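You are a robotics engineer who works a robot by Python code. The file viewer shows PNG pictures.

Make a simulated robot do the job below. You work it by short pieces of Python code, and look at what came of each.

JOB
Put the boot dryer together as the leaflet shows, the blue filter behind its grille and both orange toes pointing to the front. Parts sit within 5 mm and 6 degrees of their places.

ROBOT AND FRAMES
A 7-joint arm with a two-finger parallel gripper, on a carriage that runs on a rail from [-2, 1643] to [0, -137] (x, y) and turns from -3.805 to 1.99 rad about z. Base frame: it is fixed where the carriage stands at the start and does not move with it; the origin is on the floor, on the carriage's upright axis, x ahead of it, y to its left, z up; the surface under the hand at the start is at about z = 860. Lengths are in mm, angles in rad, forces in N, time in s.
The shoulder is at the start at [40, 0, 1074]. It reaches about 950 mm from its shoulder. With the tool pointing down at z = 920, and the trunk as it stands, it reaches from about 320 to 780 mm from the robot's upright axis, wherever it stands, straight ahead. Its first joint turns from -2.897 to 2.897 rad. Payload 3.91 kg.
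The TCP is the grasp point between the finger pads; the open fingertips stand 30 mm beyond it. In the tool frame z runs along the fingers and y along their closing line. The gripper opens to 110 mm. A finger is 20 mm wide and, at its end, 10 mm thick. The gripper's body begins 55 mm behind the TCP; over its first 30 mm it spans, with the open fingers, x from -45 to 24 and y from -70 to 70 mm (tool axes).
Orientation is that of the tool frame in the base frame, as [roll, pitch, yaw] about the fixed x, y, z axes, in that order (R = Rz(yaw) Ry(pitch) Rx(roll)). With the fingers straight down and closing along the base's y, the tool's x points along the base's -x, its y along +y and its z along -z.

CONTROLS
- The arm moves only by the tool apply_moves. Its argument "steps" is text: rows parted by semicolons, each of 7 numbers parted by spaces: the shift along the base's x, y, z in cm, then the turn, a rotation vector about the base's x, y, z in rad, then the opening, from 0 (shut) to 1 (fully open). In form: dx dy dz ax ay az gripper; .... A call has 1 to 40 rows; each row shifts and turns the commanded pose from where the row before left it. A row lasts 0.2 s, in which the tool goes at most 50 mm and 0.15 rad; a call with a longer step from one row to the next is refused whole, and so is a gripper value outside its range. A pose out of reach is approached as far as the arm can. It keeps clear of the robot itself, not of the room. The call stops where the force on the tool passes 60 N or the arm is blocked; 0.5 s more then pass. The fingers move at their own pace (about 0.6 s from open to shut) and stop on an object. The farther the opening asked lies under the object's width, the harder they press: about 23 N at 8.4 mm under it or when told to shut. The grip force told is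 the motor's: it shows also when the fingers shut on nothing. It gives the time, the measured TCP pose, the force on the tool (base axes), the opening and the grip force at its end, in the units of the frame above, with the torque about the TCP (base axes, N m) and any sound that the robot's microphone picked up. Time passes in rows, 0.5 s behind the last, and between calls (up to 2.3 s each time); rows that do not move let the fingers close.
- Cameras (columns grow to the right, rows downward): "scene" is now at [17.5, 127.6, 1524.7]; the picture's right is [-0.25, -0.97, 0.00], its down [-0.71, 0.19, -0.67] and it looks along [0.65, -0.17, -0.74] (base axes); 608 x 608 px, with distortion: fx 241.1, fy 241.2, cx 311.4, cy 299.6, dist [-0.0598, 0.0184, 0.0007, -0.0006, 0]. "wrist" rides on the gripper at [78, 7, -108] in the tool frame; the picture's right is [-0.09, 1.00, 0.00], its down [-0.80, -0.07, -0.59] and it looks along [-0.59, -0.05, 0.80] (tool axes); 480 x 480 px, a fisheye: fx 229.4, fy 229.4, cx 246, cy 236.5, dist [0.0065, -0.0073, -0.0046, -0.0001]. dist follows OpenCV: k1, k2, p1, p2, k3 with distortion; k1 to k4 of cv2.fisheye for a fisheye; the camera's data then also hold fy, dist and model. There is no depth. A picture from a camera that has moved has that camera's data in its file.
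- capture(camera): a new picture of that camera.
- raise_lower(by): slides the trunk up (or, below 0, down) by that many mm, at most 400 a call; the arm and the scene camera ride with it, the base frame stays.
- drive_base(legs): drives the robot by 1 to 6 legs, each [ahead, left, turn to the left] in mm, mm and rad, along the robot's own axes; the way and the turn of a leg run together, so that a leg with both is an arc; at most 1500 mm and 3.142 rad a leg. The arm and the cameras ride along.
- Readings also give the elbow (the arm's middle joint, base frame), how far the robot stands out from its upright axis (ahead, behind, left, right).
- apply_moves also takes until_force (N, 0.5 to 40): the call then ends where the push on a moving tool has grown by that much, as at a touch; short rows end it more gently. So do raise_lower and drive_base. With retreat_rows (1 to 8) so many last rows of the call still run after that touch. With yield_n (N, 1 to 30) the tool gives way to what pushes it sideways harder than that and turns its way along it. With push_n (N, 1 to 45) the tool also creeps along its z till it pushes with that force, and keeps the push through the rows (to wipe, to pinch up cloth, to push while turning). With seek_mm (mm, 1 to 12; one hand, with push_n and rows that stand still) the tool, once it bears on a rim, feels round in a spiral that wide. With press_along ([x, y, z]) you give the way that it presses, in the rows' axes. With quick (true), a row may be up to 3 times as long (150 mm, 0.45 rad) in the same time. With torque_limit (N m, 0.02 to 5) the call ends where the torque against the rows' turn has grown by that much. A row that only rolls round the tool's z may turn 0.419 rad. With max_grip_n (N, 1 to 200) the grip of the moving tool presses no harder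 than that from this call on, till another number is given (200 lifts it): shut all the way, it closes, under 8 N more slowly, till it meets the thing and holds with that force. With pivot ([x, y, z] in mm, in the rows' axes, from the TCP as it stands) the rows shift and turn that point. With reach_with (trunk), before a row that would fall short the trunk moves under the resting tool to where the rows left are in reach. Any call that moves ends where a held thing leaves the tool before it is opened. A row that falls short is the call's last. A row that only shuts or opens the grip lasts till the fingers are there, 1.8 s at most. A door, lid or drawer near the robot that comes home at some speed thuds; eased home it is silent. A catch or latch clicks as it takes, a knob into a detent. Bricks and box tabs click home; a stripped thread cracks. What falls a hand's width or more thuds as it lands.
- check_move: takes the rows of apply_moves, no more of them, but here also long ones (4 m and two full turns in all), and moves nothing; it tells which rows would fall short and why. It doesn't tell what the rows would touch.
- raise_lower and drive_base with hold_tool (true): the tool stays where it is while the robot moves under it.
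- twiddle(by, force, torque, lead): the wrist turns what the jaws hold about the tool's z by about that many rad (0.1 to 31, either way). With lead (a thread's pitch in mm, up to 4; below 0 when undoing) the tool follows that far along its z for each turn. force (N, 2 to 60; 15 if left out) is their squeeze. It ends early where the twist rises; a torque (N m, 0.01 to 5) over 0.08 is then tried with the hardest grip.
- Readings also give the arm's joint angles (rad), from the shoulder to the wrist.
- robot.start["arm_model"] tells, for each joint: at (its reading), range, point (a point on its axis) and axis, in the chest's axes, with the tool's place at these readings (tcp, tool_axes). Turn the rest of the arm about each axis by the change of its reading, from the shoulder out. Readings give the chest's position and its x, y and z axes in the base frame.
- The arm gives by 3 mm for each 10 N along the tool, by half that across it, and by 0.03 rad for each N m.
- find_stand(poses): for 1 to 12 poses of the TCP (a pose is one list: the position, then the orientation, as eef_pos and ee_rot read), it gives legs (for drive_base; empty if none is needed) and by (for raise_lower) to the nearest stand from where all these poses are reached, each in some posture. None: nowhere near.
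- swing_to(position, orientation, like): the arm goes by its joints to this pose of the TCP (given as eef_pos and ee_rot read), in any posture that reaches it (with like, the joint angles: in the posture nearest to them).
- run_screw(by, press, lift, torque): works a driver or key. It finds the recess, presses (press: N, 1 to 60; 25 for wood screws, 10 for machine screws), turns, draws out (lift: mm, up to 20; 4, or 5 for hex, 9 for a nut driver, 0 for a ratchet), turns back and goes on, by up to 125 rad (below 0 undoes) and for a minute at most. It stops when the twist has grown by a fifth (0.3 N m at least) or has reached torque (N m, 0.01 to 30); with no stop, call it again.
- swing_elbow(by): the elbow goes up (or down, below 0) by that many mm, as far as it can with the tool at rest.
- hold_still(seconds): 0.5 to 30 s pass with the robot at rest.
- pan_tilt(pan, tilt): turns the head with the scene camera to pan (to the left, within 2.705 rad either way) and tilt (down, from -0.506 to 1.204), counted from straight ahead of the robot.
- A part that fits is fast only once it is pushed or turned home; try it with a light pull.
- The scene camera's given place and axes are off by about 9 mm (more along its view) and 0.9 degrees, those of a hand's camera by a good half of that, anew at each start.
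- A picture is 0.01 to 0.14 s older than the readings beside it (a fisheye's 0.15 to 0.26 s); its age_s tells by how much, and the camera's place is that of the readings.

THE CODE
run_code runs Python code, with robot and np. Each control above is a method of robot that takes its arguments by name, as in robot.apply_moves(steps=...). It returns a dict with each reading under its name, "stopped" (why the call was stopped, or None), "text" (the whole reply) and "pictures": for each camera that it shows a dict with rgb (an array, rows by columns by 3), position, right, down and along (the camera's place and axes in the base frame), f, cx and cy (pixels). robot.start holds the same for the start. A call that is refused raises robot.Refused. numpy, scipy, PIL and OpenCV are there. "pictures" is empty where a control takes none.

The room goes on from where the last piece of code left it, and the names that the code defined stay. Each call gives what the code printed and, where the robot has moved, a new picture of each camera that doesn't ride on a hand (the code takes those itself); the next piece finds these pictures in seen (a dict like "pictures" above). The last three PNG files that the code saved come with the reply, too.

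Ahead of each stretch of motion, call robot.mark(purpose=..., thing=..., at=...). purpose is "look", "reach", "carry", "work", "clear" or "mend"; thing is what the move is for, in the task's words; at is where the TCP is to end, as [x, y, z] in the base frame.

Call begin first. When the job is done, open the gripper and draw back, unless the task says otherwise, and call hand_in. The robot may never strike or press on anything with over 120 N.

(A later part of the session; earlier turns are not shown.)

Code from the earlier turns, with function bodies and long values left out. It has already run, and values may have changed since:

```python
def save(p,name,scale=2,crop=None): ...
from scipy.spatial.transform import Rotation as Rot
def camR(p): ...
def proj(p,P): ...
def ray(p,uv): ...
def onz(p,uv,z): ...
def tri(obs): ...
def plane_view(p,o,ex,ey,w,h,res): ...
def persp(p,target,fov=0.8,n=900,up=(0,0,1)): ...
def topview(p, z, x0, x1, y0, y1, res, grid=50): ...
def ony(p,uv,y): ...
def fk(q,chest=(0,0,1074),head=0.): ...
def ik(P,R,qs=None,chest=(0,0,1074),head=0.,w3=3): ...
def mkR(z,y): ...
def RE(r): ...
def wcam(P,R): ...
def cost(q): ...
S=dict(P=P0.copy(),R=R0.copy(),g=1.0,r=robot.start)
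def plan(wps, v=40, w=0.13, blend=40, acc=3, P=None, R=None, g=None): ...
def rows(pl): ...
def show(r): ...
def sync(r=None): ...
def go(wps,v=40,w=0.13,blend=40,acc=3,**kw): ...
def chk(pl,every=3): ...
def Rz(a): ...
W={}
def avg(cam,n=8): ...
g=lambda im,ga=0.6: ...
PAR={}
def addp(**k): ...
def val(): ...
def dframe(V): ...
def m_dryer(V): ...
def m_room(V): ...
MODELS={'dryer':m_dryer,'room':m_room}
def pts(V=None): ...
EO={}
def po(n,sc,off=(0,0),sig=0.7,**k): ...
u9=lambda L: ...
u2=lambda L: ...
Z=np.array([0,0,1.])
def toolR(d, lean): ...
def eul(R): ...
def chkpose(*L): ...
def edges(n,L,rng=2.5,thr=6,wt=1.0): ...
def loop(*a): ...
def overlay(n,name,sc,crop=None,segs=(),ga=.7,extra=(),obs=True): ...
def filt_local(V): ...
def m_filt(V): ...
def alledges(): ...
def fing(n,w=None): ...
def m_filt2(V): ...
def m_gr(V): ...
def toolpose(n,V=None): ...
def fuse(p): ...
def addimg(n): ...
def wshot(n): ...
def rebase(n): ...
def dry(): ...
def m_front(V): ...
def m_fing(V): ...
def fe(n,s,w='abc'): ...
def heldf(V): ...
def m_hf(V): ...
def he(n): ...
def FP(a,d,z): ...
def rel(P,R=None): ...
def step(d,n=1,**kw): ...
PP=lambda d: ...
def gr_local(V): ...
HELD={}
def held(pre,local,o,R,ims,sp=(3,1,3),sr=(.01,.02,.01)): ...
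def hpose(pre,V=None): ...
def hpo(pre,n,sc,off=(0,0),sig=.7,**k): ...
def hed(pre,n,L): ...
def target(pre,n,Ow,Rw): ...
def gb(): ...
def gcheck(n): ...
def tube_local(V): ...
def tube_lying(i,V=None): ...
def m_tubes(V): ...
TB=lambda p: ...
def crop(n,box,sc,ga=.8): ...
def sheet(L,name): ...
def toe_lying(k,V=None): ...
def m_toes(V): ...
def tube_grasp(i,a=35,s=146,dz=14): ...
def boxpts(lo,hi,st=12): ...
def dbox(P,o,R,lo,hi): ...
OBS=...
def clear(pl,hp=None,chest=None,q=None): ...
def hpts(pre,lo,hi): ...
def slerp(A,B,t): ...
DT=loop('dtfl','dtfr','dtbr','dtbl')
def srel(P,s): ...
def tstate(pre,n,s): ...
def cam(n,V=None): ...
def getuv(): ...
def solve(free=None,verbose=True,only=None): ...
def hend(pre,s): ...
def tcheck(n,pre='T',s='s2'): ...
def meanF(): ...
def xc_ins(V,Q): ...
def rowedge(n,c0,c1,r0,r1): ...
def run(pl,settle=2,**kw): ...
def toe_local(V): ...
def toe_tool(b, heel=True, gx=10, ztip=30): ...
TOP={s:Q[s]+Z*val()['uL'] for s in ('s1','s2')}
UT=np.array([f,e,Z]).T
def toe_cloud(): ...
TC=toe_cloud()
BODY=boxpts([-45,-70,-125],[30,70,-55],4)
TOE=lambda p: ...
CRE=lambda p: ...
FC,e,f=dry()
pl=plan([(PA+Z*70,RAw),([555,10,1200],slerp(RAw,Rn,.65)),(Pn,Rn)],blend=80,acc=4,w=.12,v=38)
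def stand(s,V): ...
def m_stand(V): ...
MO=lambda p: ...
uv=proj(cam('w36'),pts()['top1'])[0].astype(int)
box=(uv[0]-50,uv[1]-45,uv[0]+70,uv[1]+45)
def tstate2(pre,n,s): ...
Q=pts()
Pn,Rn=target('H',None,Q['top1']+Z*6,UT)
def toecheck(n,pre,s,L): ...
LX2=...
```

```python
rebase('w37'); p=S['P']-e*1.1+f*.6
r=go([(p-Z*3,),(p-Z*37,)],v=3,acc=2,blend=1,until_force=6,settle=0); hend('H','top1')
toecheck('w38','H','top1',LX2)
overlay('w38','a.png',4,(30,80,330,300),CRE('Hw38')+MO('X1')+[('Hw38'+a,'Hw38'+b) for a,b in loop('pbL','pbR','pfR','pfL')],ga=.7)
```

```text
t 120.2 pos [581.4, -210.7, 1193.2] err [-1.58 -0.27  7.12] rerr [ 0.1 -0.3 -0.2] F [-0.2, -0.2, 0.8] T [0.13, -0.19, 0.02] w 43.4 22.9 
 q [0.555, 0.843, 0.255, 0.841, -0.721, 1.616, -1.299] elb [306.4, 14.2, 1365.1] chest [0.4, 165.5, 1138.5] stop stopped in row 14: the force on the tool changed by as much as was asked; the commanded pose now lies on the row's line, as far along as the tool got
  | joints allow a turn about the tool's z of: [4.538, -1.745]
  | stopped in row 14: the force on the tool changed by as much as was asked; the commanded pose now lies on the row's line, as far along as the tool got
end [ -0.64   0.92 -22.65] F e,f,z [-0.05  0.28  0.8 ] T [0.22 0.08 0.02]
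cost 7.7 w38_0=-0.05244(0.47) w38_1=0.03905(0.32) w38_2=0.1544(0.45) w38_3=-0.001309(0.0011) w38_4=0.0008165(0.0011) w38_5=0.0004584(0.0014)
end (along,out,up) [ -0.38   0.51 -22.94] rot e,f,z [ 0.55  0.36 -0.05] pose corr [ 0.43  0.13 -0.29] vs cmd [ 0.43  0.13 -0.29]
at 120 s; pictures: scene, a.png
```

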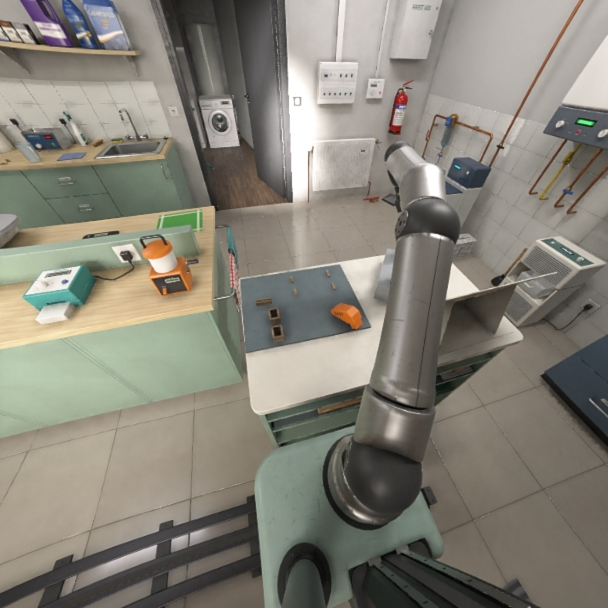

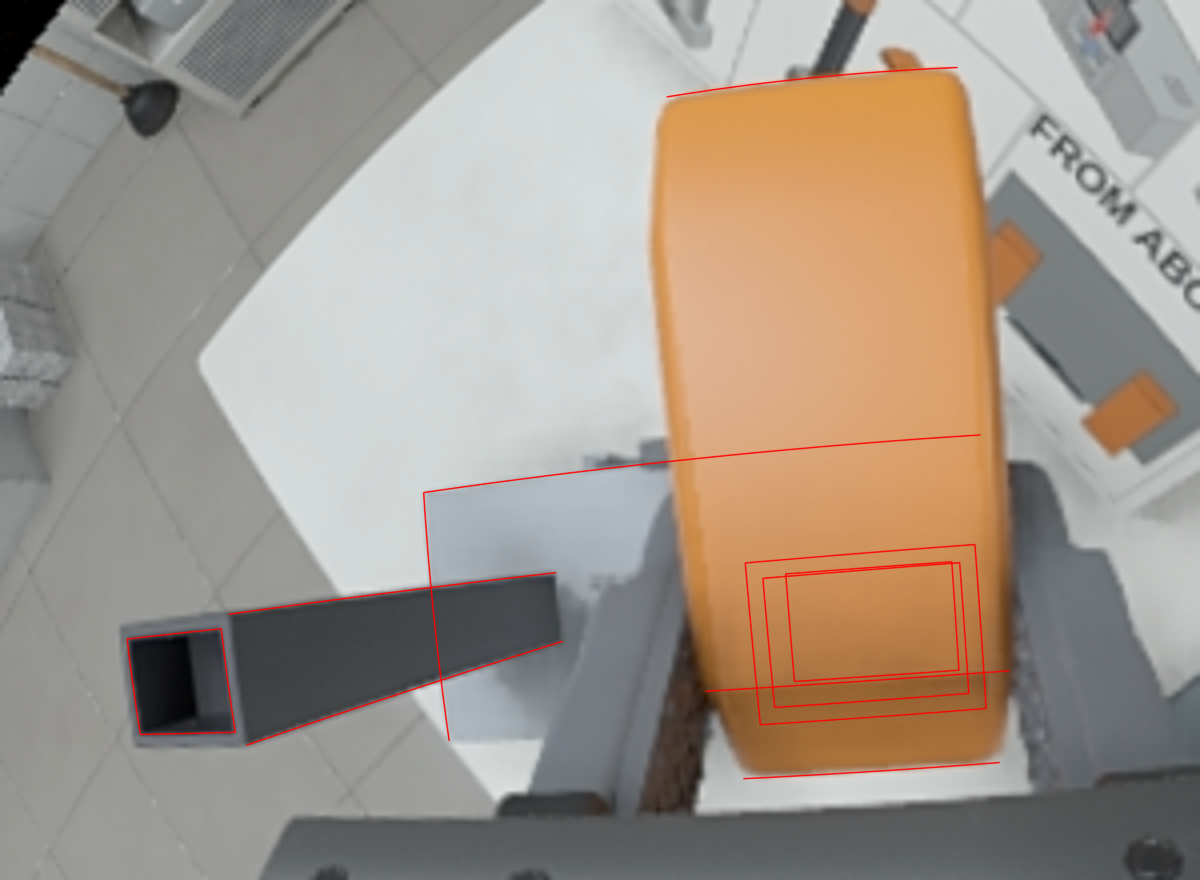

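```python
robot.mark(purpose='work',thing='first orange toe',at=S['P'].tolist())
rebase('w38'); p=S['P'].copy()
r=go([(p-Z*6.5,)],v=2,acc=1,until_force=16,settle=3); hend('H','top1')
toecheck('w39','H','top1',LX2)
overlay('w39','a.png',4,(30,80,330,300),CRE('Hw39'),ga=.7)
```

```text
t 121.8 pos [582.7, -211.1, 1192.9] err [ 0.87 -0.53  6.49] rerr [-0.  -0.3  0.2] F [0.1, 0.6, 13.0] T [0.26, -0.2, -0.02] w 43.4 23.3 
 q [0.555, 0.843, 0.255, 0.841, -0.719, 1.614, -1.295] elb [306.4, 14.2, 1365.1] chest [0.2, 165.6, 1139.4] stop None
  | mean force: [1.07, 0.21, 12.32]
  | joints allow a turn about the tool's z of: [4.538, -1.745]
end [  0.9    0.24 -22.93] F e,f,z [-0.27 -0.55 13.  ] T [ 0.33  0.01 -0.02]
cost 7.6 w39_0=0.4629(0.47) w39_1=0.04438(0.32) w39_2=0.3744(0.45) w39_3=-0.001194(0.0011) w39_4=0.0009673(0.0011) w39_5=0.0003758(0.0014)
end (along,out,up) [ -0.18  -0.41 -23.55] rot e,f,z [0.72 0.51 0.02] pose corr [-0.41  1.1  -0.62] vs cmd [0.46 0.57 5.87]
at 122 s; pictures: scene, a.png
```

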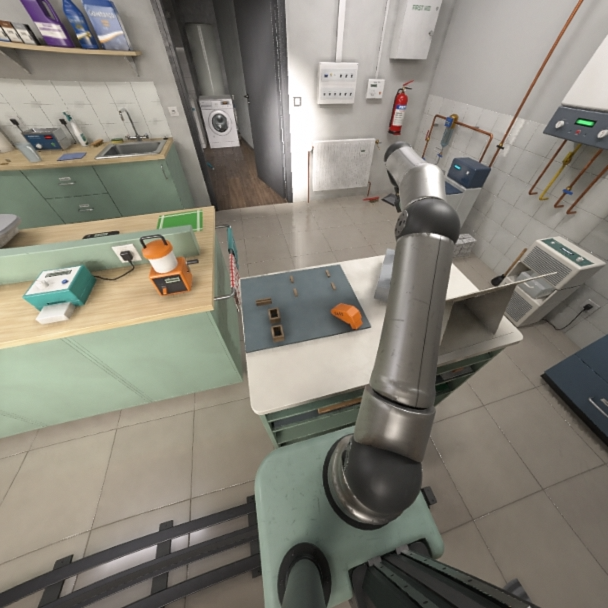

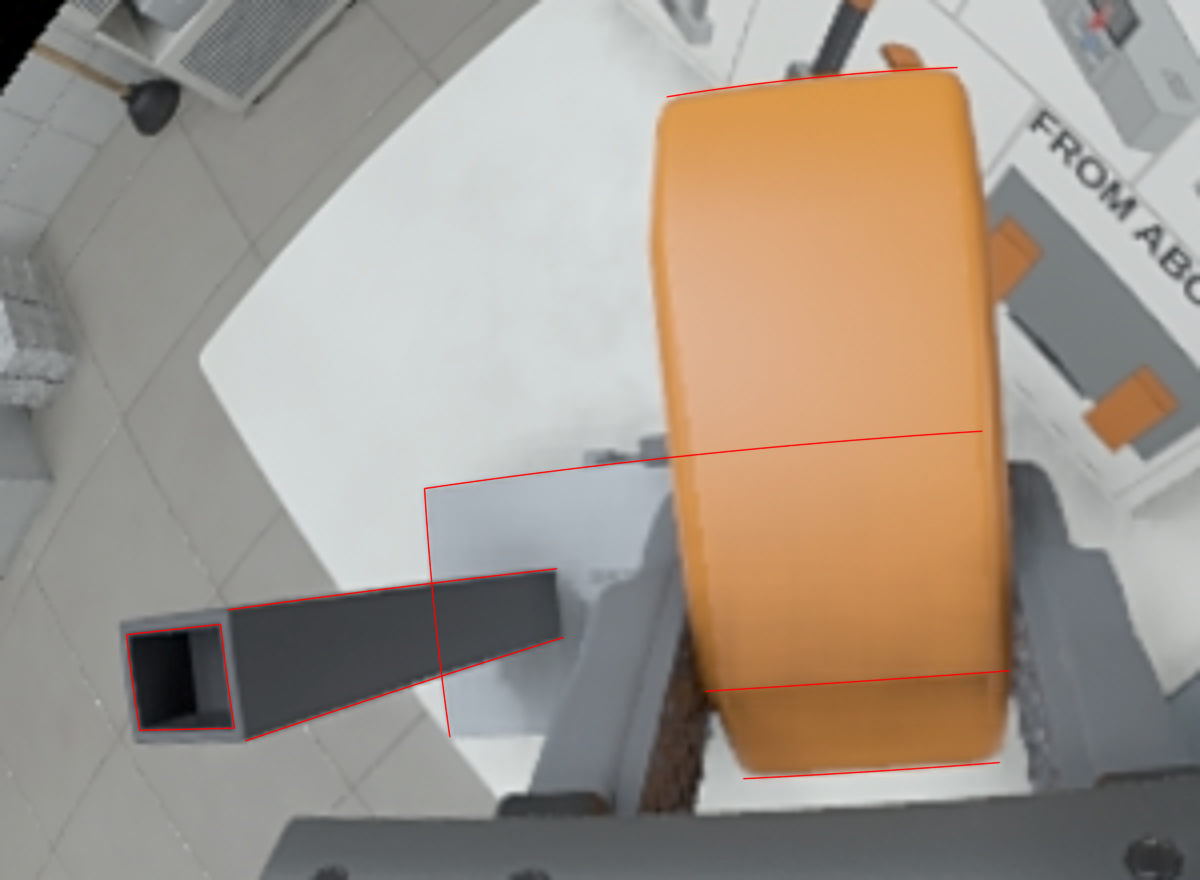

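```python
robot.mark(purpose='clear',thing='first orange toe',at=(p-S['R'][:,2]*65).tolist())
r=robot.apply_moves(steps='0 0 0.3 0 0 0 0;0 0 0.3 0 0 0 0;0 0 0 0 0 0 0.65'); S['P']=S['P']+Z*6; S['g']=.65; show(r)
w40=wshot('w40'); W['w40']['rgb']=avg('wrist',8)['rgb']
for s in '12': addp(**{'y%s%s'%(s,k):v for k,v in dict(f=(0,2),e=(0,.5),z=(-24,2),a=(0,.01),b=(0,.05),c=(0,.01)).items()})
def seated(s,V):
    o,R=stand(s,V); R=R@np.array([[0,-1,0],[1,0,0],[0,0,1.]]).T; top=o+R[:,2]*(V['ul']+V['uL'])
    return top+R@[V['y%s%s'%(s,k)] for k in 'fez'],R@Rot.from_rotvec([V['y%s%s'%(s,k)] for k in 'abc']).as_matrix()
def m_seat(V):
    Q={};L=toe_local(V)
    for s in '12':
        o,R=seated(s,V)
        for k,p in L.items(): Q['Y'+s+k]=o+R@p
    return Q
MODELS['seat']=m_seat
for i in range(2):
    edges('w40',LX2,2.5-i,4); edges('w40',CRE('Y1'),6-4*i,4); solve(['w40_*','y1*'],only=['w40'],verbose=i==1)
overlay('w40','a.png',4,(30,80,330,300),ga=.7)
```

```text
t 122.7 pos [580.9, -210.2, 1192.0] err [-0.93  0.37 -0.41] rerr [-0.4  0.5  0.2] F [-1.0, -1.1, 0.7] T [-0.02, -0.01, 0.0] w 71.6 0.1 
 q [0.55, 0.843, 0.25, 0.841, -0.724, 1.62, -1.299] elb [307.5, 14.5, 1364.7] chest [0.6, 165.3, 1139.2] stop None
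  | joints allow a turn about the tool's z of: [4.538, -1.745]
no edge w40 ('Y1v2L', 'Y1v2R', 0.12, 0.88)
no edge w40 ('Y1v2L', 'Y1v2R', 0.12, 0.88)
cost 16.0 w40_0=-0.5567(0.47) w40_1=0.6461(0.32) w40_2=-0.02431(0.44) w40_3=-0.002152(0.0011) w40_4=-0.0003501(0.0011) w40_5=-2.614e-06(0.0014) y1f=-0.4772(1.4) y1e=0.0002923(0.5) y1z=-18.11(0.58) y1a=-0.0008539(0.0091) y1b=-0.05277(0.034) y1c=0.001074(0.007)
at 123 s; pictures: scene, a.png
```

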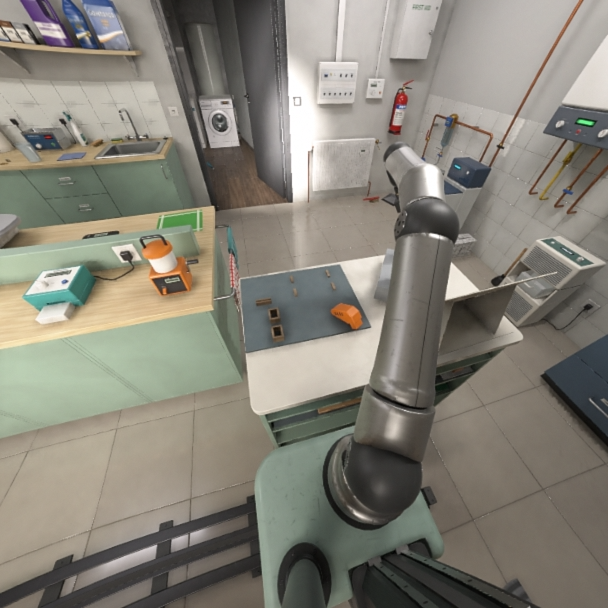

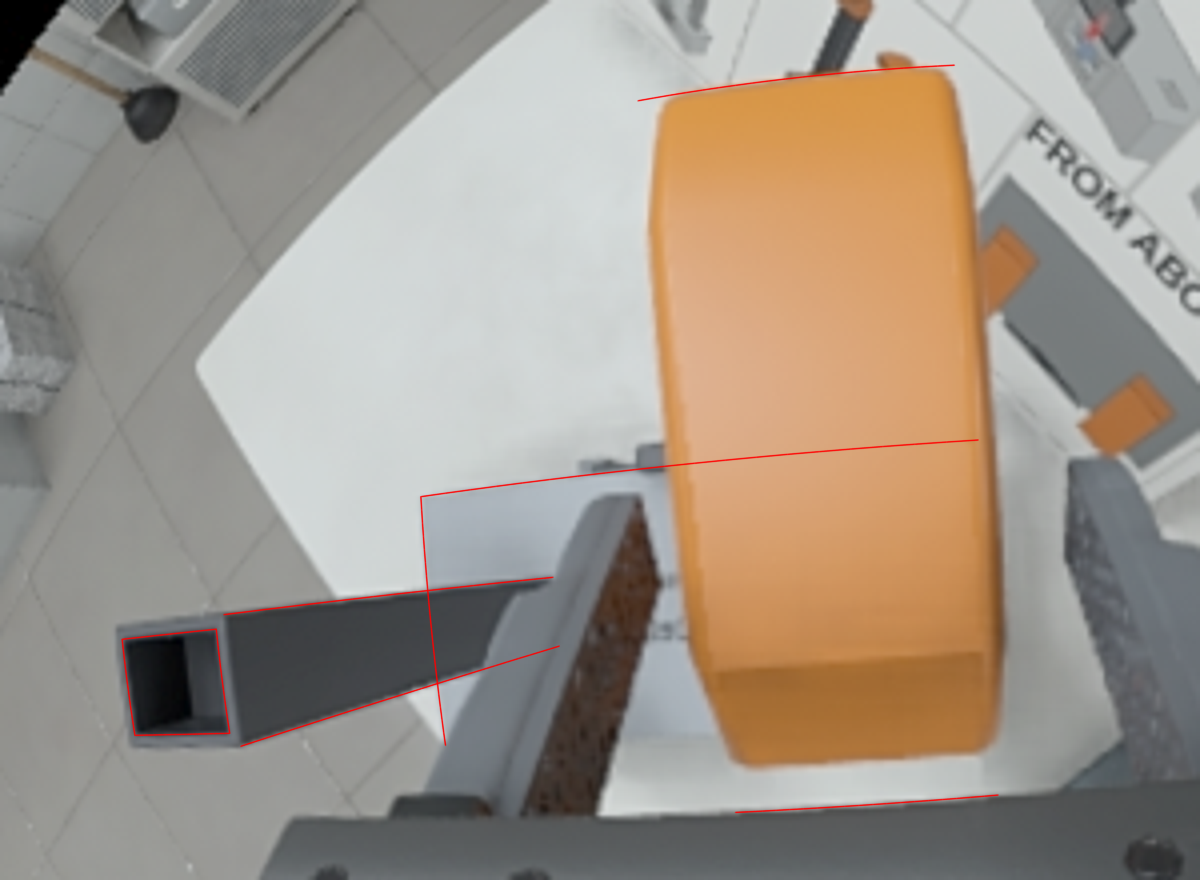

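```python
for k,v in dict(y1f=-.5,y1z=-23.5,y1b=.09).items(): PAR[k][0]=v
PAR['y1b'][2]=.15; PAR['y1f'][2]=5; PAR['y1e'][2]=2
for i in range(3):
    edges('w40',CRE('Y1'),3.5-i,3); solve(['w40_*','y1*'],only=['w40'],verbose=i==2)
overlay('w40','a.png',4,(30,80,330,300),TOE('Y1'),ga=.7)
print(val()['y1b']*57.3)
```

```text
no edge w40 ('Y1v2L', 'Y1v2R', 0.12, 0.88)
cost 10.9 w40_0=-0.3796(0.47) w40_1=0.6241(0.32) w40_2=-0.3408(0.44) w40_3=-0.002158(0.0011) w40_4=-0.0001851(0.0011) w40_5=-3.267e-05(0.0014) y1f=0.1423(0.37) y1e=-8.572e-05(2) y1z=-24.06(0.52) y1a=-0.001326(0.0091) y1b=0.04855(0.0051) y1c=-0.0003327(0.006)
2.7816629364133516
at 123 s; pictures: a.png
```

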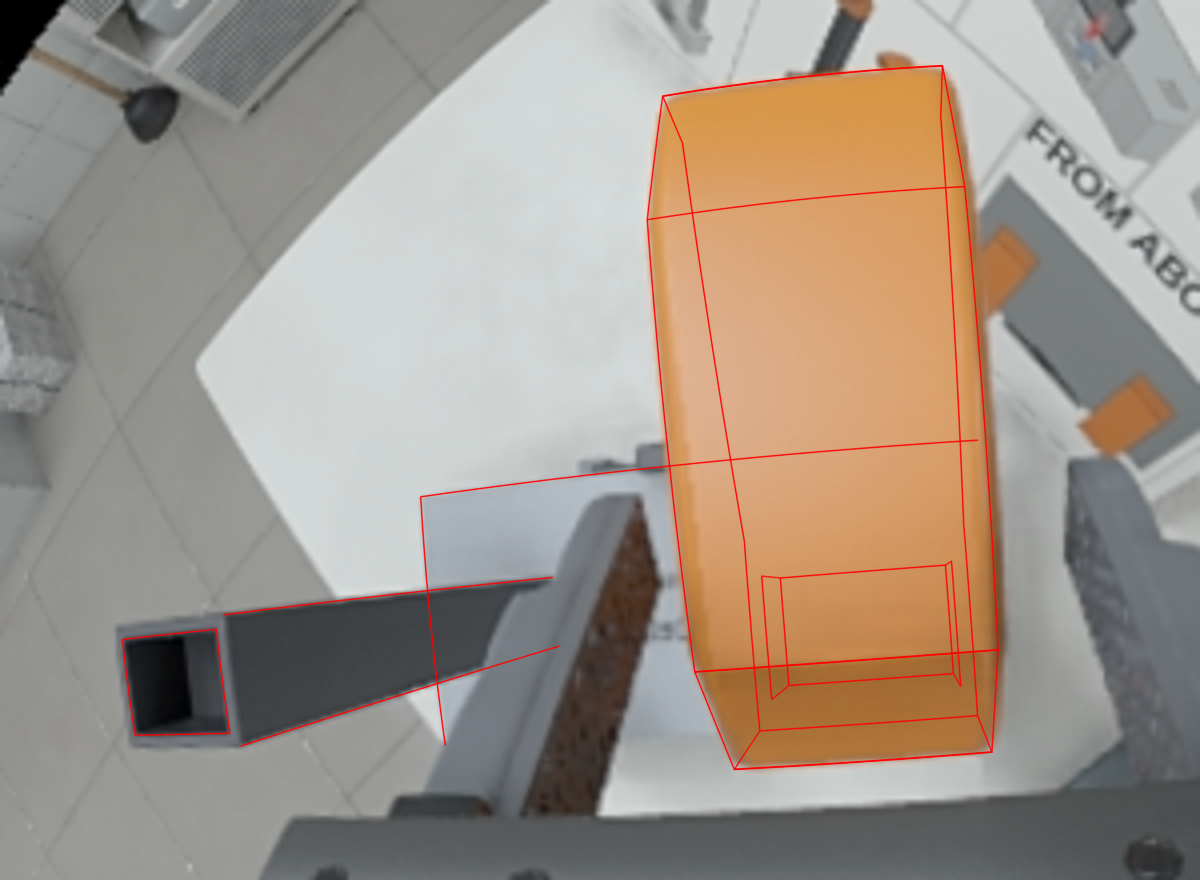

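```python
V=val(); OBS['toe1']=(*seated('1',V),[-20,-22,24],[83,22,87])
oB,RB=toe_lying('B'); pB,RtB=toe_tool(16,True,gx=11); PB=oB+RB@pB; RBw=RB@RtB
rebase('w40'); p=S['P'].copy(); R=S['R'].copy()
pl=plan([(p-f*72+Z*25,R),([590,-50,1170],slerp(R,RBw,.25)),(PB-RBw[:,2]*50+Z*90,RBw),(PB-RBw[:,2]*35+Z*45,RBw)],blend=35,w=.14); chk(pl); clear(pl)
print(Rot.from_matrix(RBw@R.T).magnitude())
```

```text
13 rows
every row is in reach
0 [ 581.46 -210.05 1192.21] [ 0.45  0.83  0.    0.85 -0.55  1.57 -1.36] 0.0 [ 317.02   33.57 1367.37]
3 [ 616.28 -148.95 1210.72] [ 0.34  0.89 -0.    0.7  -0.55  1.71 -1.32] 0.0 [ 340.87   59.76 1350.21]
6 [ 589.93  -52.74 1165.89] [ 0.19  0.77 -0.    1.07 -0.56  1.68 -0.99] 0.0 [ 327.11  109.29 1385.38]
9 [ 559.6     6.18 1077.25] [ 0.1   0.88 -0.    1.2  -0.55  1.76 -0.65] 0.0 [ 356.88  132.72 1350.71]
12 [535.52  30.3  988.07] [ 0.08  1.03 -0.    1.24 -0.5   1.74 -0.46] 0.0 [ 384.29  139.53 1303.64]
13 [533.08  28.87 976.07] [ 0.08  1.04 -0.    1.25 -0.5   1.72 -0.45] 0.0 [ 386.64  138.48 1298.47]
('fing', 'tube2') [(0, 12), (1, 15), (2, 22), (3, 42), (4, 53)]
('fing', 'toe1') [(0, 12), (1, 12), (2, 12), (3, 23), (4, 45)]
('body', 'toe1') [(0, 22), (1, 31), (2, 51)]
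('arm', 'toe1') [(0, 42), (1, 52)]
('fing', 'toeB') [(11, 45), (12, 25), (13, 17)]
end q [ 0.08  1.04 -0.    1.25 -0.5   1.72 -0.45] 1.3994301389832642e-05
0.5999452604283059
at 123 s; pictures: scene
```

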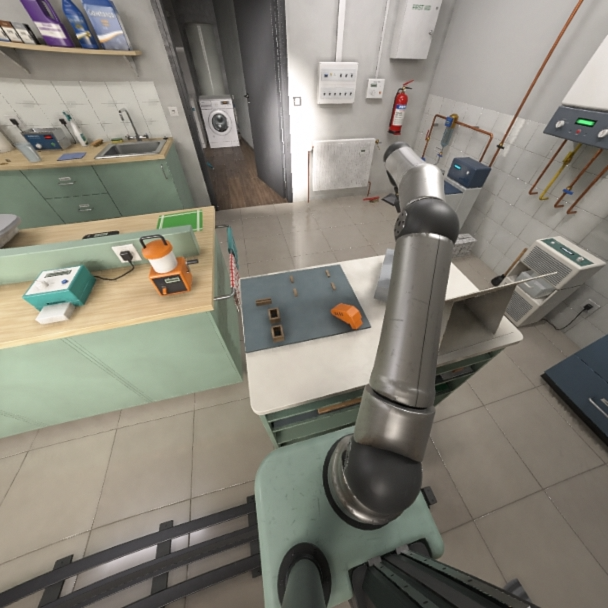

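```python
robot.mark(purpose='reach',thing='second orange toe',at=PB.tolist())
pl=plan([(p-f*78+Z*25,R),([590,-50,1170],slerp(R,RBw,.25)),(PB-RBw[:,2]*50+Z*90,RBw),(PB-RBw[:,2]*35+Z*40,RBw)],blend=30,w=.14,v=36,acc=4); chk(pl,0)
r=run(pl); TOES='AB'
w41=wshot('w41'); W['s9']=avg('scene'); addimg('s9')
overlay('w41','a.png',2.6,(0,0,480,330),TOE('B')+loop('m00','m01','m11','m10')+DT+TB('X1'),ga=.9)
overlay('s9','b.png',9,(365,195,445,315),ga=.8)
```

```text
15 rows
every row is in reach
t 126.4 pos [532.7, 27.7, 970.5] err [-0.38 -1.17 -0.57] rerr [ 0.  -0.4 -0.3] F [0.5, 0.1, 0.1] T [-0.01, 0.02, 0.05] w 71.6 0.0 
 q [0.164, 1.058, 0.143, 1.244, -0.59, 1.752, -0.379] elb [386.9, 114.6, 1292.3] chest [-0.8, 165.7, 1139.2] stop None
  | mean force: [-0.29, -0.13, 0.12]
  | joints allow a turn about the tool's z of: [4.538, -2.793]
at 126 s; pictures: scene, a.png, b.png
```

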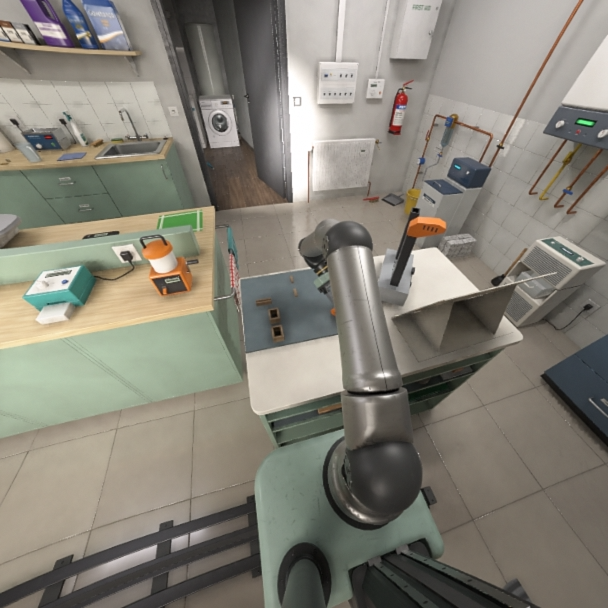

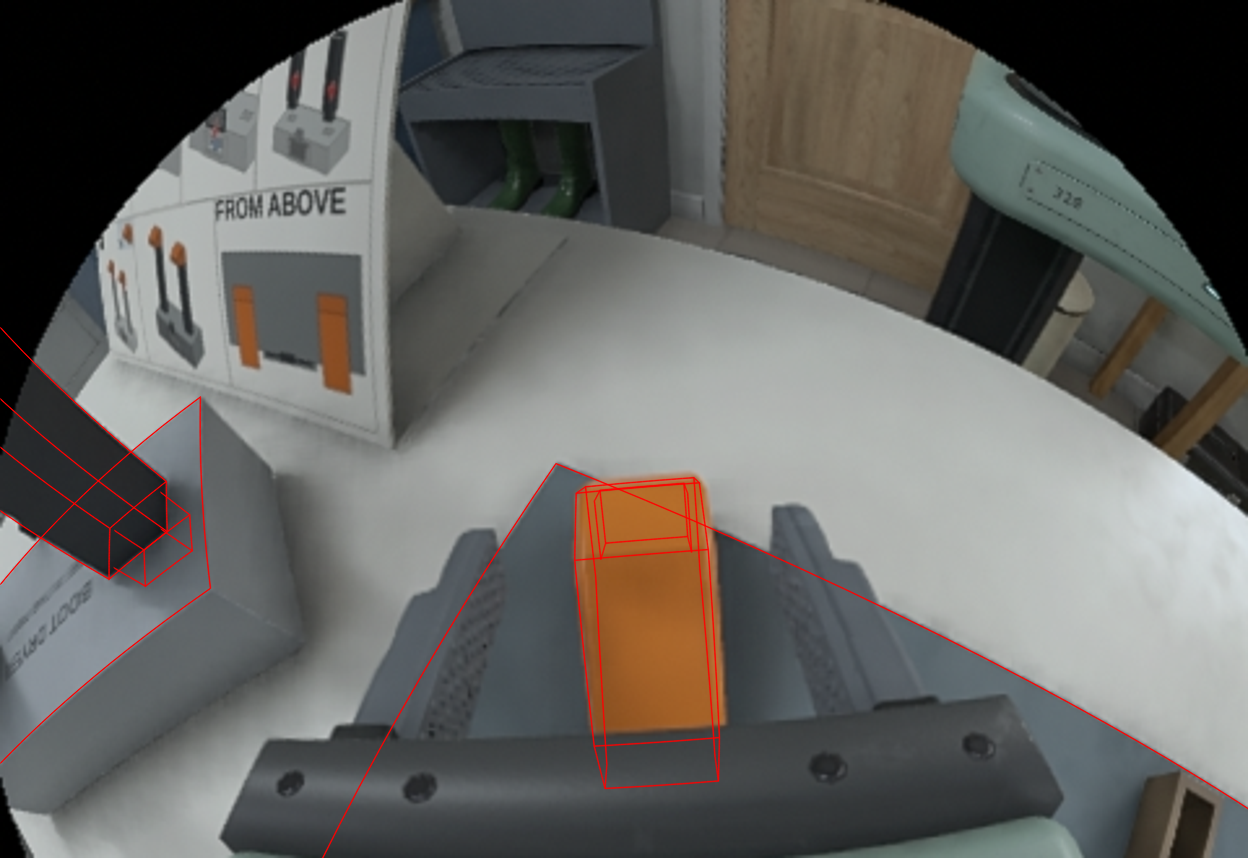

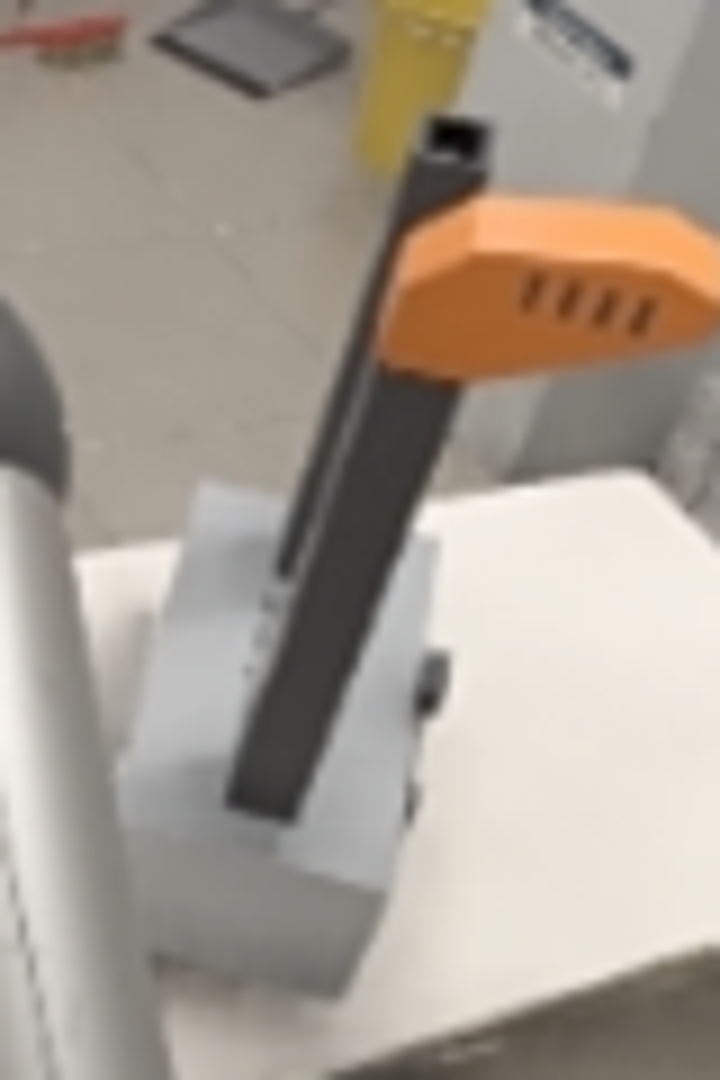

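```python
CR2=lambda p:[(p+'v%dL'%i,p+'v%dR'%i,.12,.88) for i in (1,2)]
LD=[('dtfl','dtbl'),('dtfl','dbfl'),('dbbl','dbbr',0,.5),('dtfl','dtfr',0,.15),('m00','m01',.25,.4),('m00','m10',0,.05)]
for i in range(2):
    edges('w41',CR2('B')+LD,2.2-i*.7,3); solve(['w41_*'],verbose=i==1,only=['w41'])
rebase('w41'); print(S['P'],PB)
r=go([(PB-RBw[:,2]*18+Z*8,RBw,.58),(PB,RBw,.58)],v=18,acc=2,blend=15)
w42a=wshot('w42a')
for i in range(2):
    edges('w42a',CR2('B')+LD[:2]+LD[4:5],3-i*1.5,3); solve(['w42a_*'],only=['w42a'],verbose=i==1)
overlay('w42a','a.png',2.6,(0,0,480,330),TOE('B')+loop('m00','m01','m11','m10')+DT,ga=.9)
```

```text
cost 20.6 w41_0=-0.3084(0.41) w41_1=1.056(0.28) w41_2=0.05925(0.44) w41_3=0.0007048(0.0013) w41_4=-0.0009345(0.0012) w41_5=0.002251(0.00085)
  res ('w41', 'dbbl', 'dbbr') (np.float64(-1.15), 23)
  res ('w41', 'm00', 'm01') (np.float64(0.48), 22)
[534.22  28.2  970.41] [507.87  14.07 911.83]
t 127.9 pos [508.4, 14.3, 913.1] err [0.53 0.23 1.27] rerr [ 0.2  0.1 -0. ] F [-0.3, 0.3, -0.2] T [-0.02, -0.02, -0.01] w 64.4 0.1 
 q [0.195, 1.114, 0.147, 1.328, -0.618, 1.635, -0.328] elb [395.2, 102.8, 1272.7] chest [-0.7, 165.7, 1138.8] stop None
  | mean force: [-0.06, -0.26, -0.27]
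  | joints allow a turn about the tool's z of: [4.538, -2.967]
cost 9.4 w42a_0=0.5127(0.39) w42a_1=1.142(0.19) w42a_2=-0.6335(0.36) w42a_3=0.00014(0.0014) w42a_4=-0.000321(0.0013) w42a_5=2.384e-06(0.00081)
at 128 s; pictures: scene, a.png
```

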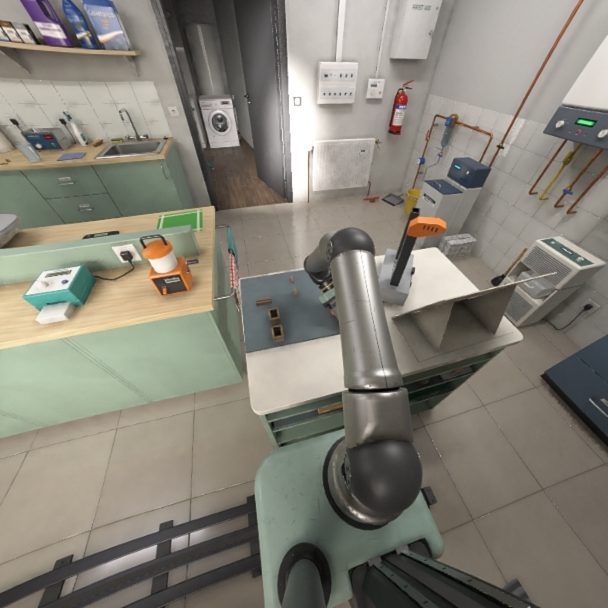

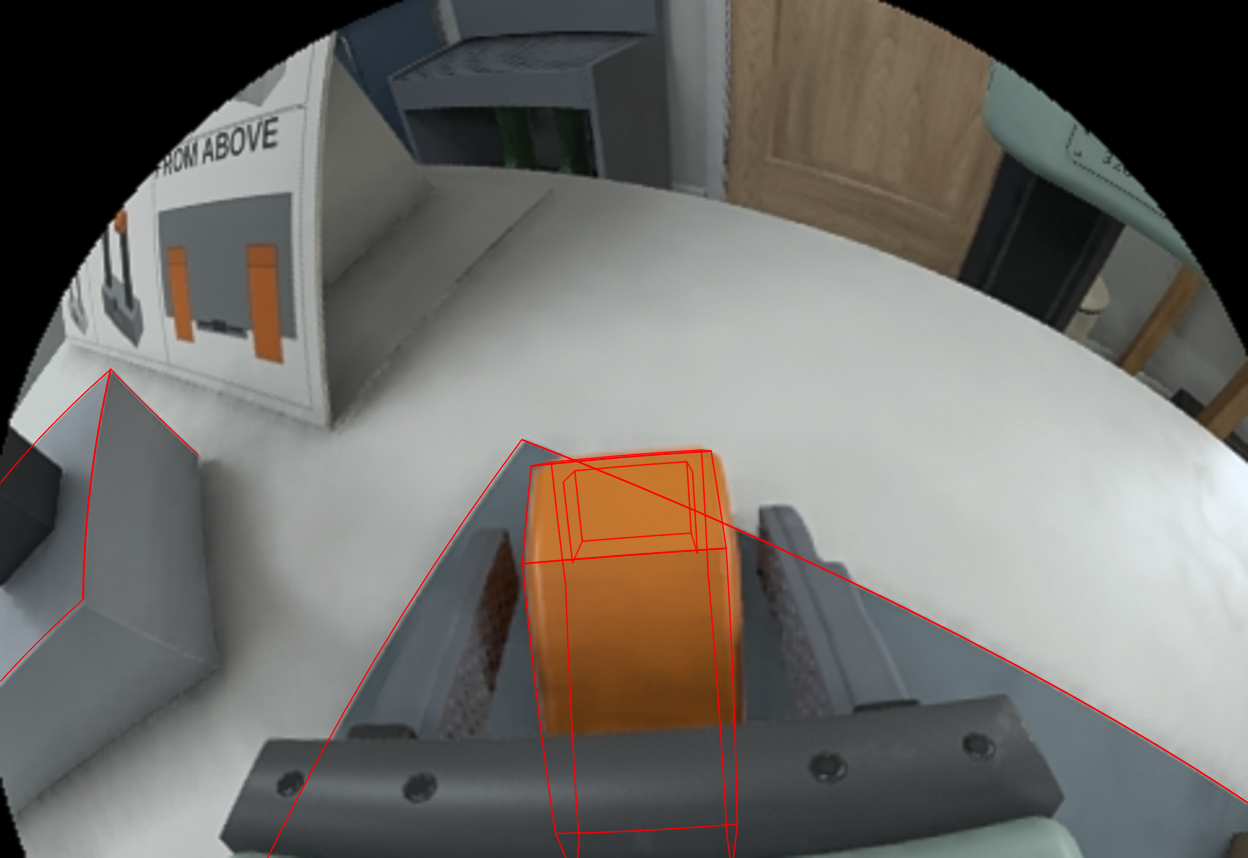

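```python
r=robot.apply_moves(steps='0 0 0 0 0 0 0'); S['g']=0; show(r)
w42=wshot('w42'); OBS.pop('toeB')
Pt,Rt=toolpose('w42a'); o=Rt.T@(oB-Pt); print(o,Rot.from_matrix(Rt.T@RB@RtB).as_rotvec()*57.3)
pit=Rot.from_matrix(Rt.T@RB@RtB).as_rotvec()[1]
held('J',toe_local,o*[1,0,1],Rot.from_rotvec([0,pit,0]).as_matrix()@RtB.T,['w42'],sp=(.7,.4,.7),sr=(.005,.007,.005))
UT2=UT@Rot.from_rotvec([0,.04,0]).as_matrix(); Q=pts()
Pn,Rn=target('J',None,Q['top2']+Z*16-e*68+f*25,UT2); Pz=target('J',None,Q['top2']+Z*8,UT2)[0]; print(Pn,Pz)
Pst=np.array([505,65,1305.]); o,R=hpose('J'); HP=o+TC@R.T
dmid=Rz(np.radians(-78))@(-RB[:,0]*[1,1,0])
pl=plan([(PB+Z*60,RBw),([505,40,1150],toolR(dmid,np.radians(35))),(Pst,Rn)],blend=60,acc=3,w=.14,v=38); chk(pl); q=clear(pl,HP)
print('--- drive and on')
pl2=plan([(Pst-[0,296,0],Rn)],P=Pst,R=Rn); 
for (a,b) in [('held',HP),('hand',np.r_[BODY[::7],boxpts([-10,-38,-55],[10,38,30])])]:
    print(a,{k:int(min(dbox(P+b@Rn.T,*ob).min() for P in pl2[0])) for k,ob in OBS.items()})
pl3=plan([(Pn-e*14+Z*72,Rn),(Pn,Rn),(Pz+Z*6,Rn)],P=Pst-[0,296,0],R=Rn,v=25,blend=30); clear(pl3,HP,(0,-131,1139),q)
```

```text
t 128.9 pos [508.2, 14.2, 912.7] err [0.33 0.13 0.87] rerr [0.2 0.1 0.5] F [0.2, 0.6, 0.0] T [0.04, 0.0, 0.03] w 43.7 23.2 
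 q [0.194, 1.112, 0.145, 1.332, -0.621, 1.632, -0.33] elb [393.1, 97.7, 1273.3] chest [-0.7, 165.7, 1138.7] stop None
  | mean force: [-0.03, 0.25, 0.05]
  | joints allow a turn about the tool's z of: [4.538, -2.967]
[-3.49 -0.88 65.26] [ 0.18 -0.06  0.15]
[ 644.42 -300.17 1232.91] [ 714.28 -319.36 1224.91]
24 rows
every row is in reach
0 [507.87  14.07 911.83] [ 0.11  1.11  0.    1.32 -0.52  1.59 -0.39] 0.0 [ 394.47  127.79 1273.77]
3 [507.69  15.69 982.55] [ 0.12  0.98 -0.    1.35 -0.47  1.68 -0.39] 0.0 [ 373.76  125.09 1318.48]
6 [ 506.86   23.16 1034.28] [ 0.2   0.9  -0.    1.3  -0.24  1.78 -0.17] 0.0 [ 353.24  102.28 1346.66]
9 [ 506.04   30.63 1085.64] [ 0.28  0.78 -0.    1.31 -0.    1.8   0.08] 0.0 [ 321.74   84.64 1382.6 ]
12 [ 505.24   38.12 1136.86] [ 0.35  0.63 -0.    1.39  0.21  1.73  0.36] 0.0 [ 278.31   77.58 1423.19]
15 [ 505.     45.53 1184.27] [ 0.39  0.49 -0.    1.46  0.34  1.64  0.69] 0.0 [ 234.5    84.75 1456.77]
18 [ 505.     52.83 1229.54] [ 0.4   0.35 -0.    1.52  0.39  1.53  1.07] 0.0 [ 191.47  101.09 1482.94]
21 [ 505.     60.13 1274.82] [ 0.38  0.22 -0.    1.56  0.38  1.42  1.49] 0.0 [ 150.09  121.61 1501.48]
24 [ 505.   65. 1305.] [ 0.34  0.15 -0.    1.56  0.31  1.36  1.79] 0.0 [ 126.8   134.46 1509.11]
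('fing', 'table') [(0, 21), (1, 34), (2, 58)]
('body', 'table') [(0, 39), (1, 51)]
('held', 'table') [(0, 0), (1, 12), (2, 36)]
end q [ 0.34  0.15 -0.    1.56  0.31  1.36  1.79] 3.6498474378552846e-05
--- drive and on
held {'table': 376, 'dryer': 307, 'knob': 307, 'board': 201, 'holders': 374, 'tube1': 202, 'tube2': 89, 'toe1': 29}
hand {'table': 408, 'dryer': 339, 'knob': 331, 'board': 207, 'holders': 407, 'tube1': 206, 'tube2': 120, 'toe1': 59}
('fing', 'toe1') [(0, 59), (1, 59), (2, 59), (3, 59), (4, 58), (5, 58), (6, 58), (7, 53), (8, 42), (9, 46)]
('held', 'toe1') [(0, 29), (1, 27), (2, 27), (3, 26), (4, 26), (5, 26), (6, 38), (7, 49), (8, 53)]
('held', 'tube1') [(8, 59), (9, 36), (10, 15), (11, 13), (12, 12), (13, 12)]
('fing', 'tube1') [(10, 48), (11, 45), (12, 44), (13, 44)]
end q [0.36 0.96 0.   0.44 0.31 1.65 1.87] 0.0005850705723806475
at 129 s; pictures: scene
```

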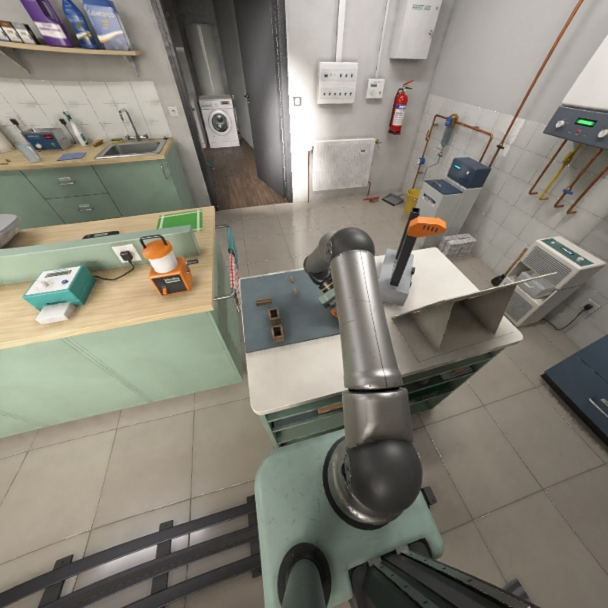

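```python
robot.mark(purpose='carry',thing='second orange toe',at=(Pz-Z*32).tolist())
Pst=np.array([505,65,1312.])
r=run(plan([(PB+Z*60,RBw),([505,40,1150],toolR(dmid,np.radians(35))),(Pst,Rn)],blend=60,acc=3,w=.14,v=38),settle=0)
assert not r['stopped'] and r['gripper_width']>40
r=robot.drive_base(legs=[[0,-298,0]]); sync(r); show(r); print(r['robot x, y, heading'])
w43=wshot('w43'); HELD['J']['ims'].append('w43')
overlay('w43','a.png',2.6,(0,0,480,330),TOE('Jw43')+TOE('Y1')+MO('X2')+DT,ga=.8)
S['P'],S['R']=toolpose('w43')
pl3=plan([(Pn-e*12+Z*79,Rn),(Pn,Rn)],v=28,blend=30); chk(pl3); clear(pl3,HP); print(chkpose((Pn,Rn),(Pz+Z*6,Rn),(Pz,Rn),(Pz-Z*35,Rn)))
```

```text
t 134.2 pos [506.6, 64.7, 1311.9] err [ 1.6 -0.3 -0.1] rerr [ 0.  -0.2  0.1] F [0.1, 0.1, 0.7] T [0.0, 0.01, 0.01] w 43.7 23.1 
 q [0.208, 0.145, -0.157, 1.539, 0.342, 1.384, 1.773] elb [130.2, 140.2, 1510.0] chest [-0.5, 165.6, 1138.7] stop None
  | joints allow a turn about the tool's z of: [1.222, -4.887]
t 136.4 pos [503.7, -232.4, 1311.6] err [0. 0. 0.] rerr [0. 0. 0.] F [0.0, 0.4, 0.1] T [0.02, -0.02, -0.01] w 43.7 22.9 
 q [0.209, 0.145, -0.159, 1.541, 0.342, 1.384, 1.77] elb [128.3, -156.9, 1510.7] chest [0.1, -130.9, 1139.5] stop None
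[-2.6, -130.7, 0.0]
10 rows
every row is in reach
0 [ 503.61 -232.61 1312.07] [ 0.35  0.14 -0.    1.55  0.32  1.37  1.79] 0.0 [ 125.35 -161.78 1510.46]
3 [ 552.37 -255.15 1312.01] [ 0.36  0.29 -0.    1.35  0.32  1.42  1.8 ] 0.0 [ 175.57 -181.46 1492.95]
6 [ 624.82 -288.78 1307.6 ] [ 0.37  0.54 -0.    0.97  0.31  1.54  1.83] 0.0 [ 253.6  -212.98 1445.31]
9 [ 643.32 -299.39 1241.77] [0.37 0.6  0.   1.06 0.31 1.41 1.78] 0.0 [ 268.67 -220.16 1432.12]
10 [ 644.42 -300.17 1232.91] [0.37 0.6  0.   1.08 0.32 1.38 1.77] 0.0 [ 269.83 -220.75 1431.02]
('held', 'toe1') [(0, 36), (1, 34), (2, 34), (3, 33), (4, 33), (5, 36), (6, 49), (7, 54), (8, 54), (9, 56), (10, 58)]
('fing', 'toe1') [(7, 53), (8, 42), (9, 42), (10, 44)]
('held', 'tube1') [(8, 52), (9, 37), (10, 31)]
('fing', 'tube1') [(10, 53)]
end q [0.37 0.6  0.   1.08 0.32 1.38 1.77] 2.7245370245000817e-05
every row is in reach
at 136 s; pictures: scene, a.png
```

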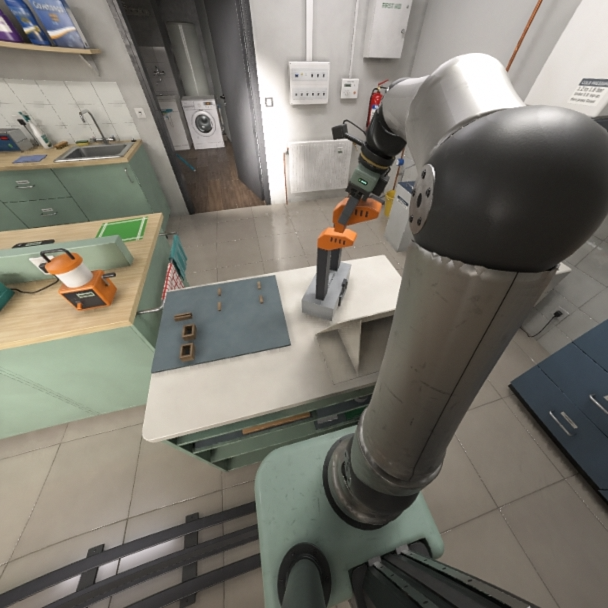

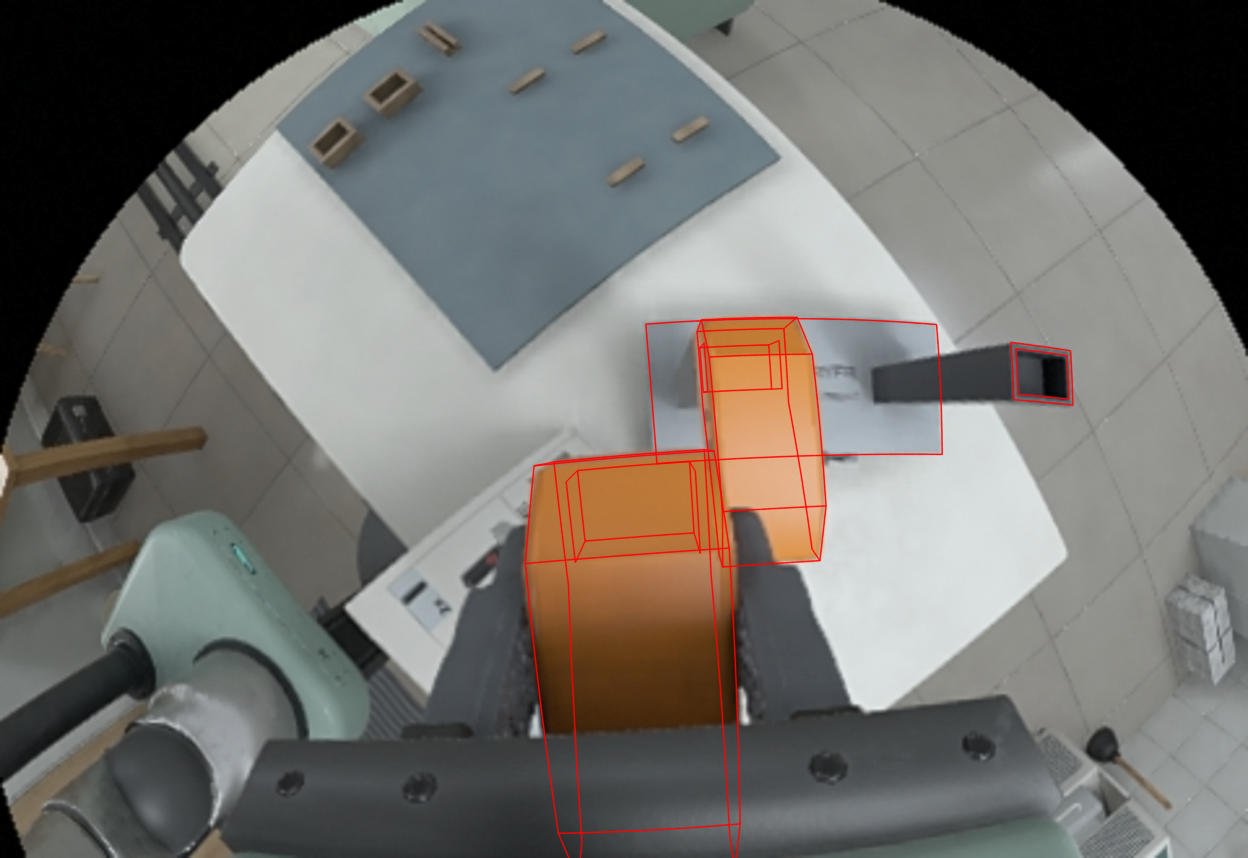

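```python
W['w43']['rgb']=avg('wrist',8)['rgb']; W['s10']=avg('scene'); addimg('s10')
for i in range(2):
    edges('w43',[('X2ia','X2ib'),('X2ib','X2ic'),('X2ic','X2id'),('X2ta','X2sa'),('X2td','X2sd'),('dtbr','dtbl',0,.35),('dtfr','dtfl',0,.28),('dtbl','dtfl',0,.9),('dtfr','dtbr',0,.3)]+CR2('Y1')+CR2('Jw43'),2.5-i,3)
    edges('w42',CR2('Jw42'),2.5-i,3)
    solve(['w43_*','w36_*','w37_*','w38_*','w39_*','w40_*','x2*','y1*','J*'],verbose='xyJ' if i else False,only=['w43','w42','w36','w37','w38','w39','w40','w32'])
tstate2('J','w43','top2'); rebase('w43'); Q=pts()
Pz,Rn=target('J',None,Q['top2']+Z*7,UT2)
pl=plan([(Pz-e*82+Z*86,Rn),(Pz-e*14+Z*18,Rn),(Pz,Rn)],v=26,blend=25,acc=4); chk(pl); clear(pl,HP)
```

```text
cost 97.2 x2e=-0.02073(0.24) x2f=0.06676(0.21) x2a=-0.002004(0.0011) x2b=-0.001825(0.0014) x2c=0.004483(0.0036) y1f=-0.004645(0.33) y1e=-6.799e-05(2) y1z=-24.05(0.51) y1a=-0.001258(0.0091) y1b=0.04811(0.0046) y1c=-0.0006292(0.0056) Jp0=-3.213(0.35) Jr0=-0.001181(0.0048) Jp1=8.124e-06(0.4) Jr1=0.004254(0.0052) Jp2=64.88(0.59) Jr2=0.001746(0.0043)
  res ('w43', 'dtbr', 'dtbl') (np.float64(0.69), 36)
  res ('w43', 'Jw43v1L', 'Jw43v1R') (np.float64(1.16), 14)
end (along,out,up) [-220.91   51.26   95.19] rot e,f,z [2.75 0.18 0.03] pose corr [ 0.72 -0.44 -0.01] vs cmd [ 0.72 -0.44 -0.01]
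14 rows
every row is in reach
0 [ 504.42 -232.84 1311.59] [ 0.35  0.14 -0.    1.54  0.32  1.37  1.79] 0.0 [ 126.05 -161.96 1510.28]
3 [ 539.24 -242.26 1311.09] [0.34 0.24 0.   1.42 0.31 1.4  1.81] 0.0 [ 160.35 -173.62 1499.43]
6 [ 608.87 -261.1  1310.09] [ 0.33  0.46 -0.    1.1   0.31  1.49  1.85] 0.0 [ 231.54 -196.56 1463.34]
9 [ 667.68 -285.89 1284.95] [ 0.34  0.69 -0.    0.79  0.3   1.57  1.87] 0.0 [ 295.92 -220.49 1408.51]
12 [ 705.31 -312.78 1237.7 ] [0.36 0.88 0.   0.57 0.31 1.61 1.86] 0.0 [ 337.86 -241.68 1351.4 ]
14 [ 714.4  -319.27 1223.54] [0.36 0.94 0.   0.49 0.31 1.62 1.86] 0.0 [ 348.59 -247.17 1332.24]
('held', 'toe1') [(0, 35), (1, 34), (2, 33), (3, 32), (4, 32), (5, 31), (6, 32), (7, 44), (8, 58)]
('held', 'tube1') [(10, 49), (11, 32), (12, 18), (13, 9), (14, 4)]
('fing', 'tube1') [(12, 50), (13, 41), (14, 36)]
end q [0.36 0.94 0.   0.49 0.31 1.62 1.86] 9.544099588363751e-05
at 136 s; pictures: scene
```

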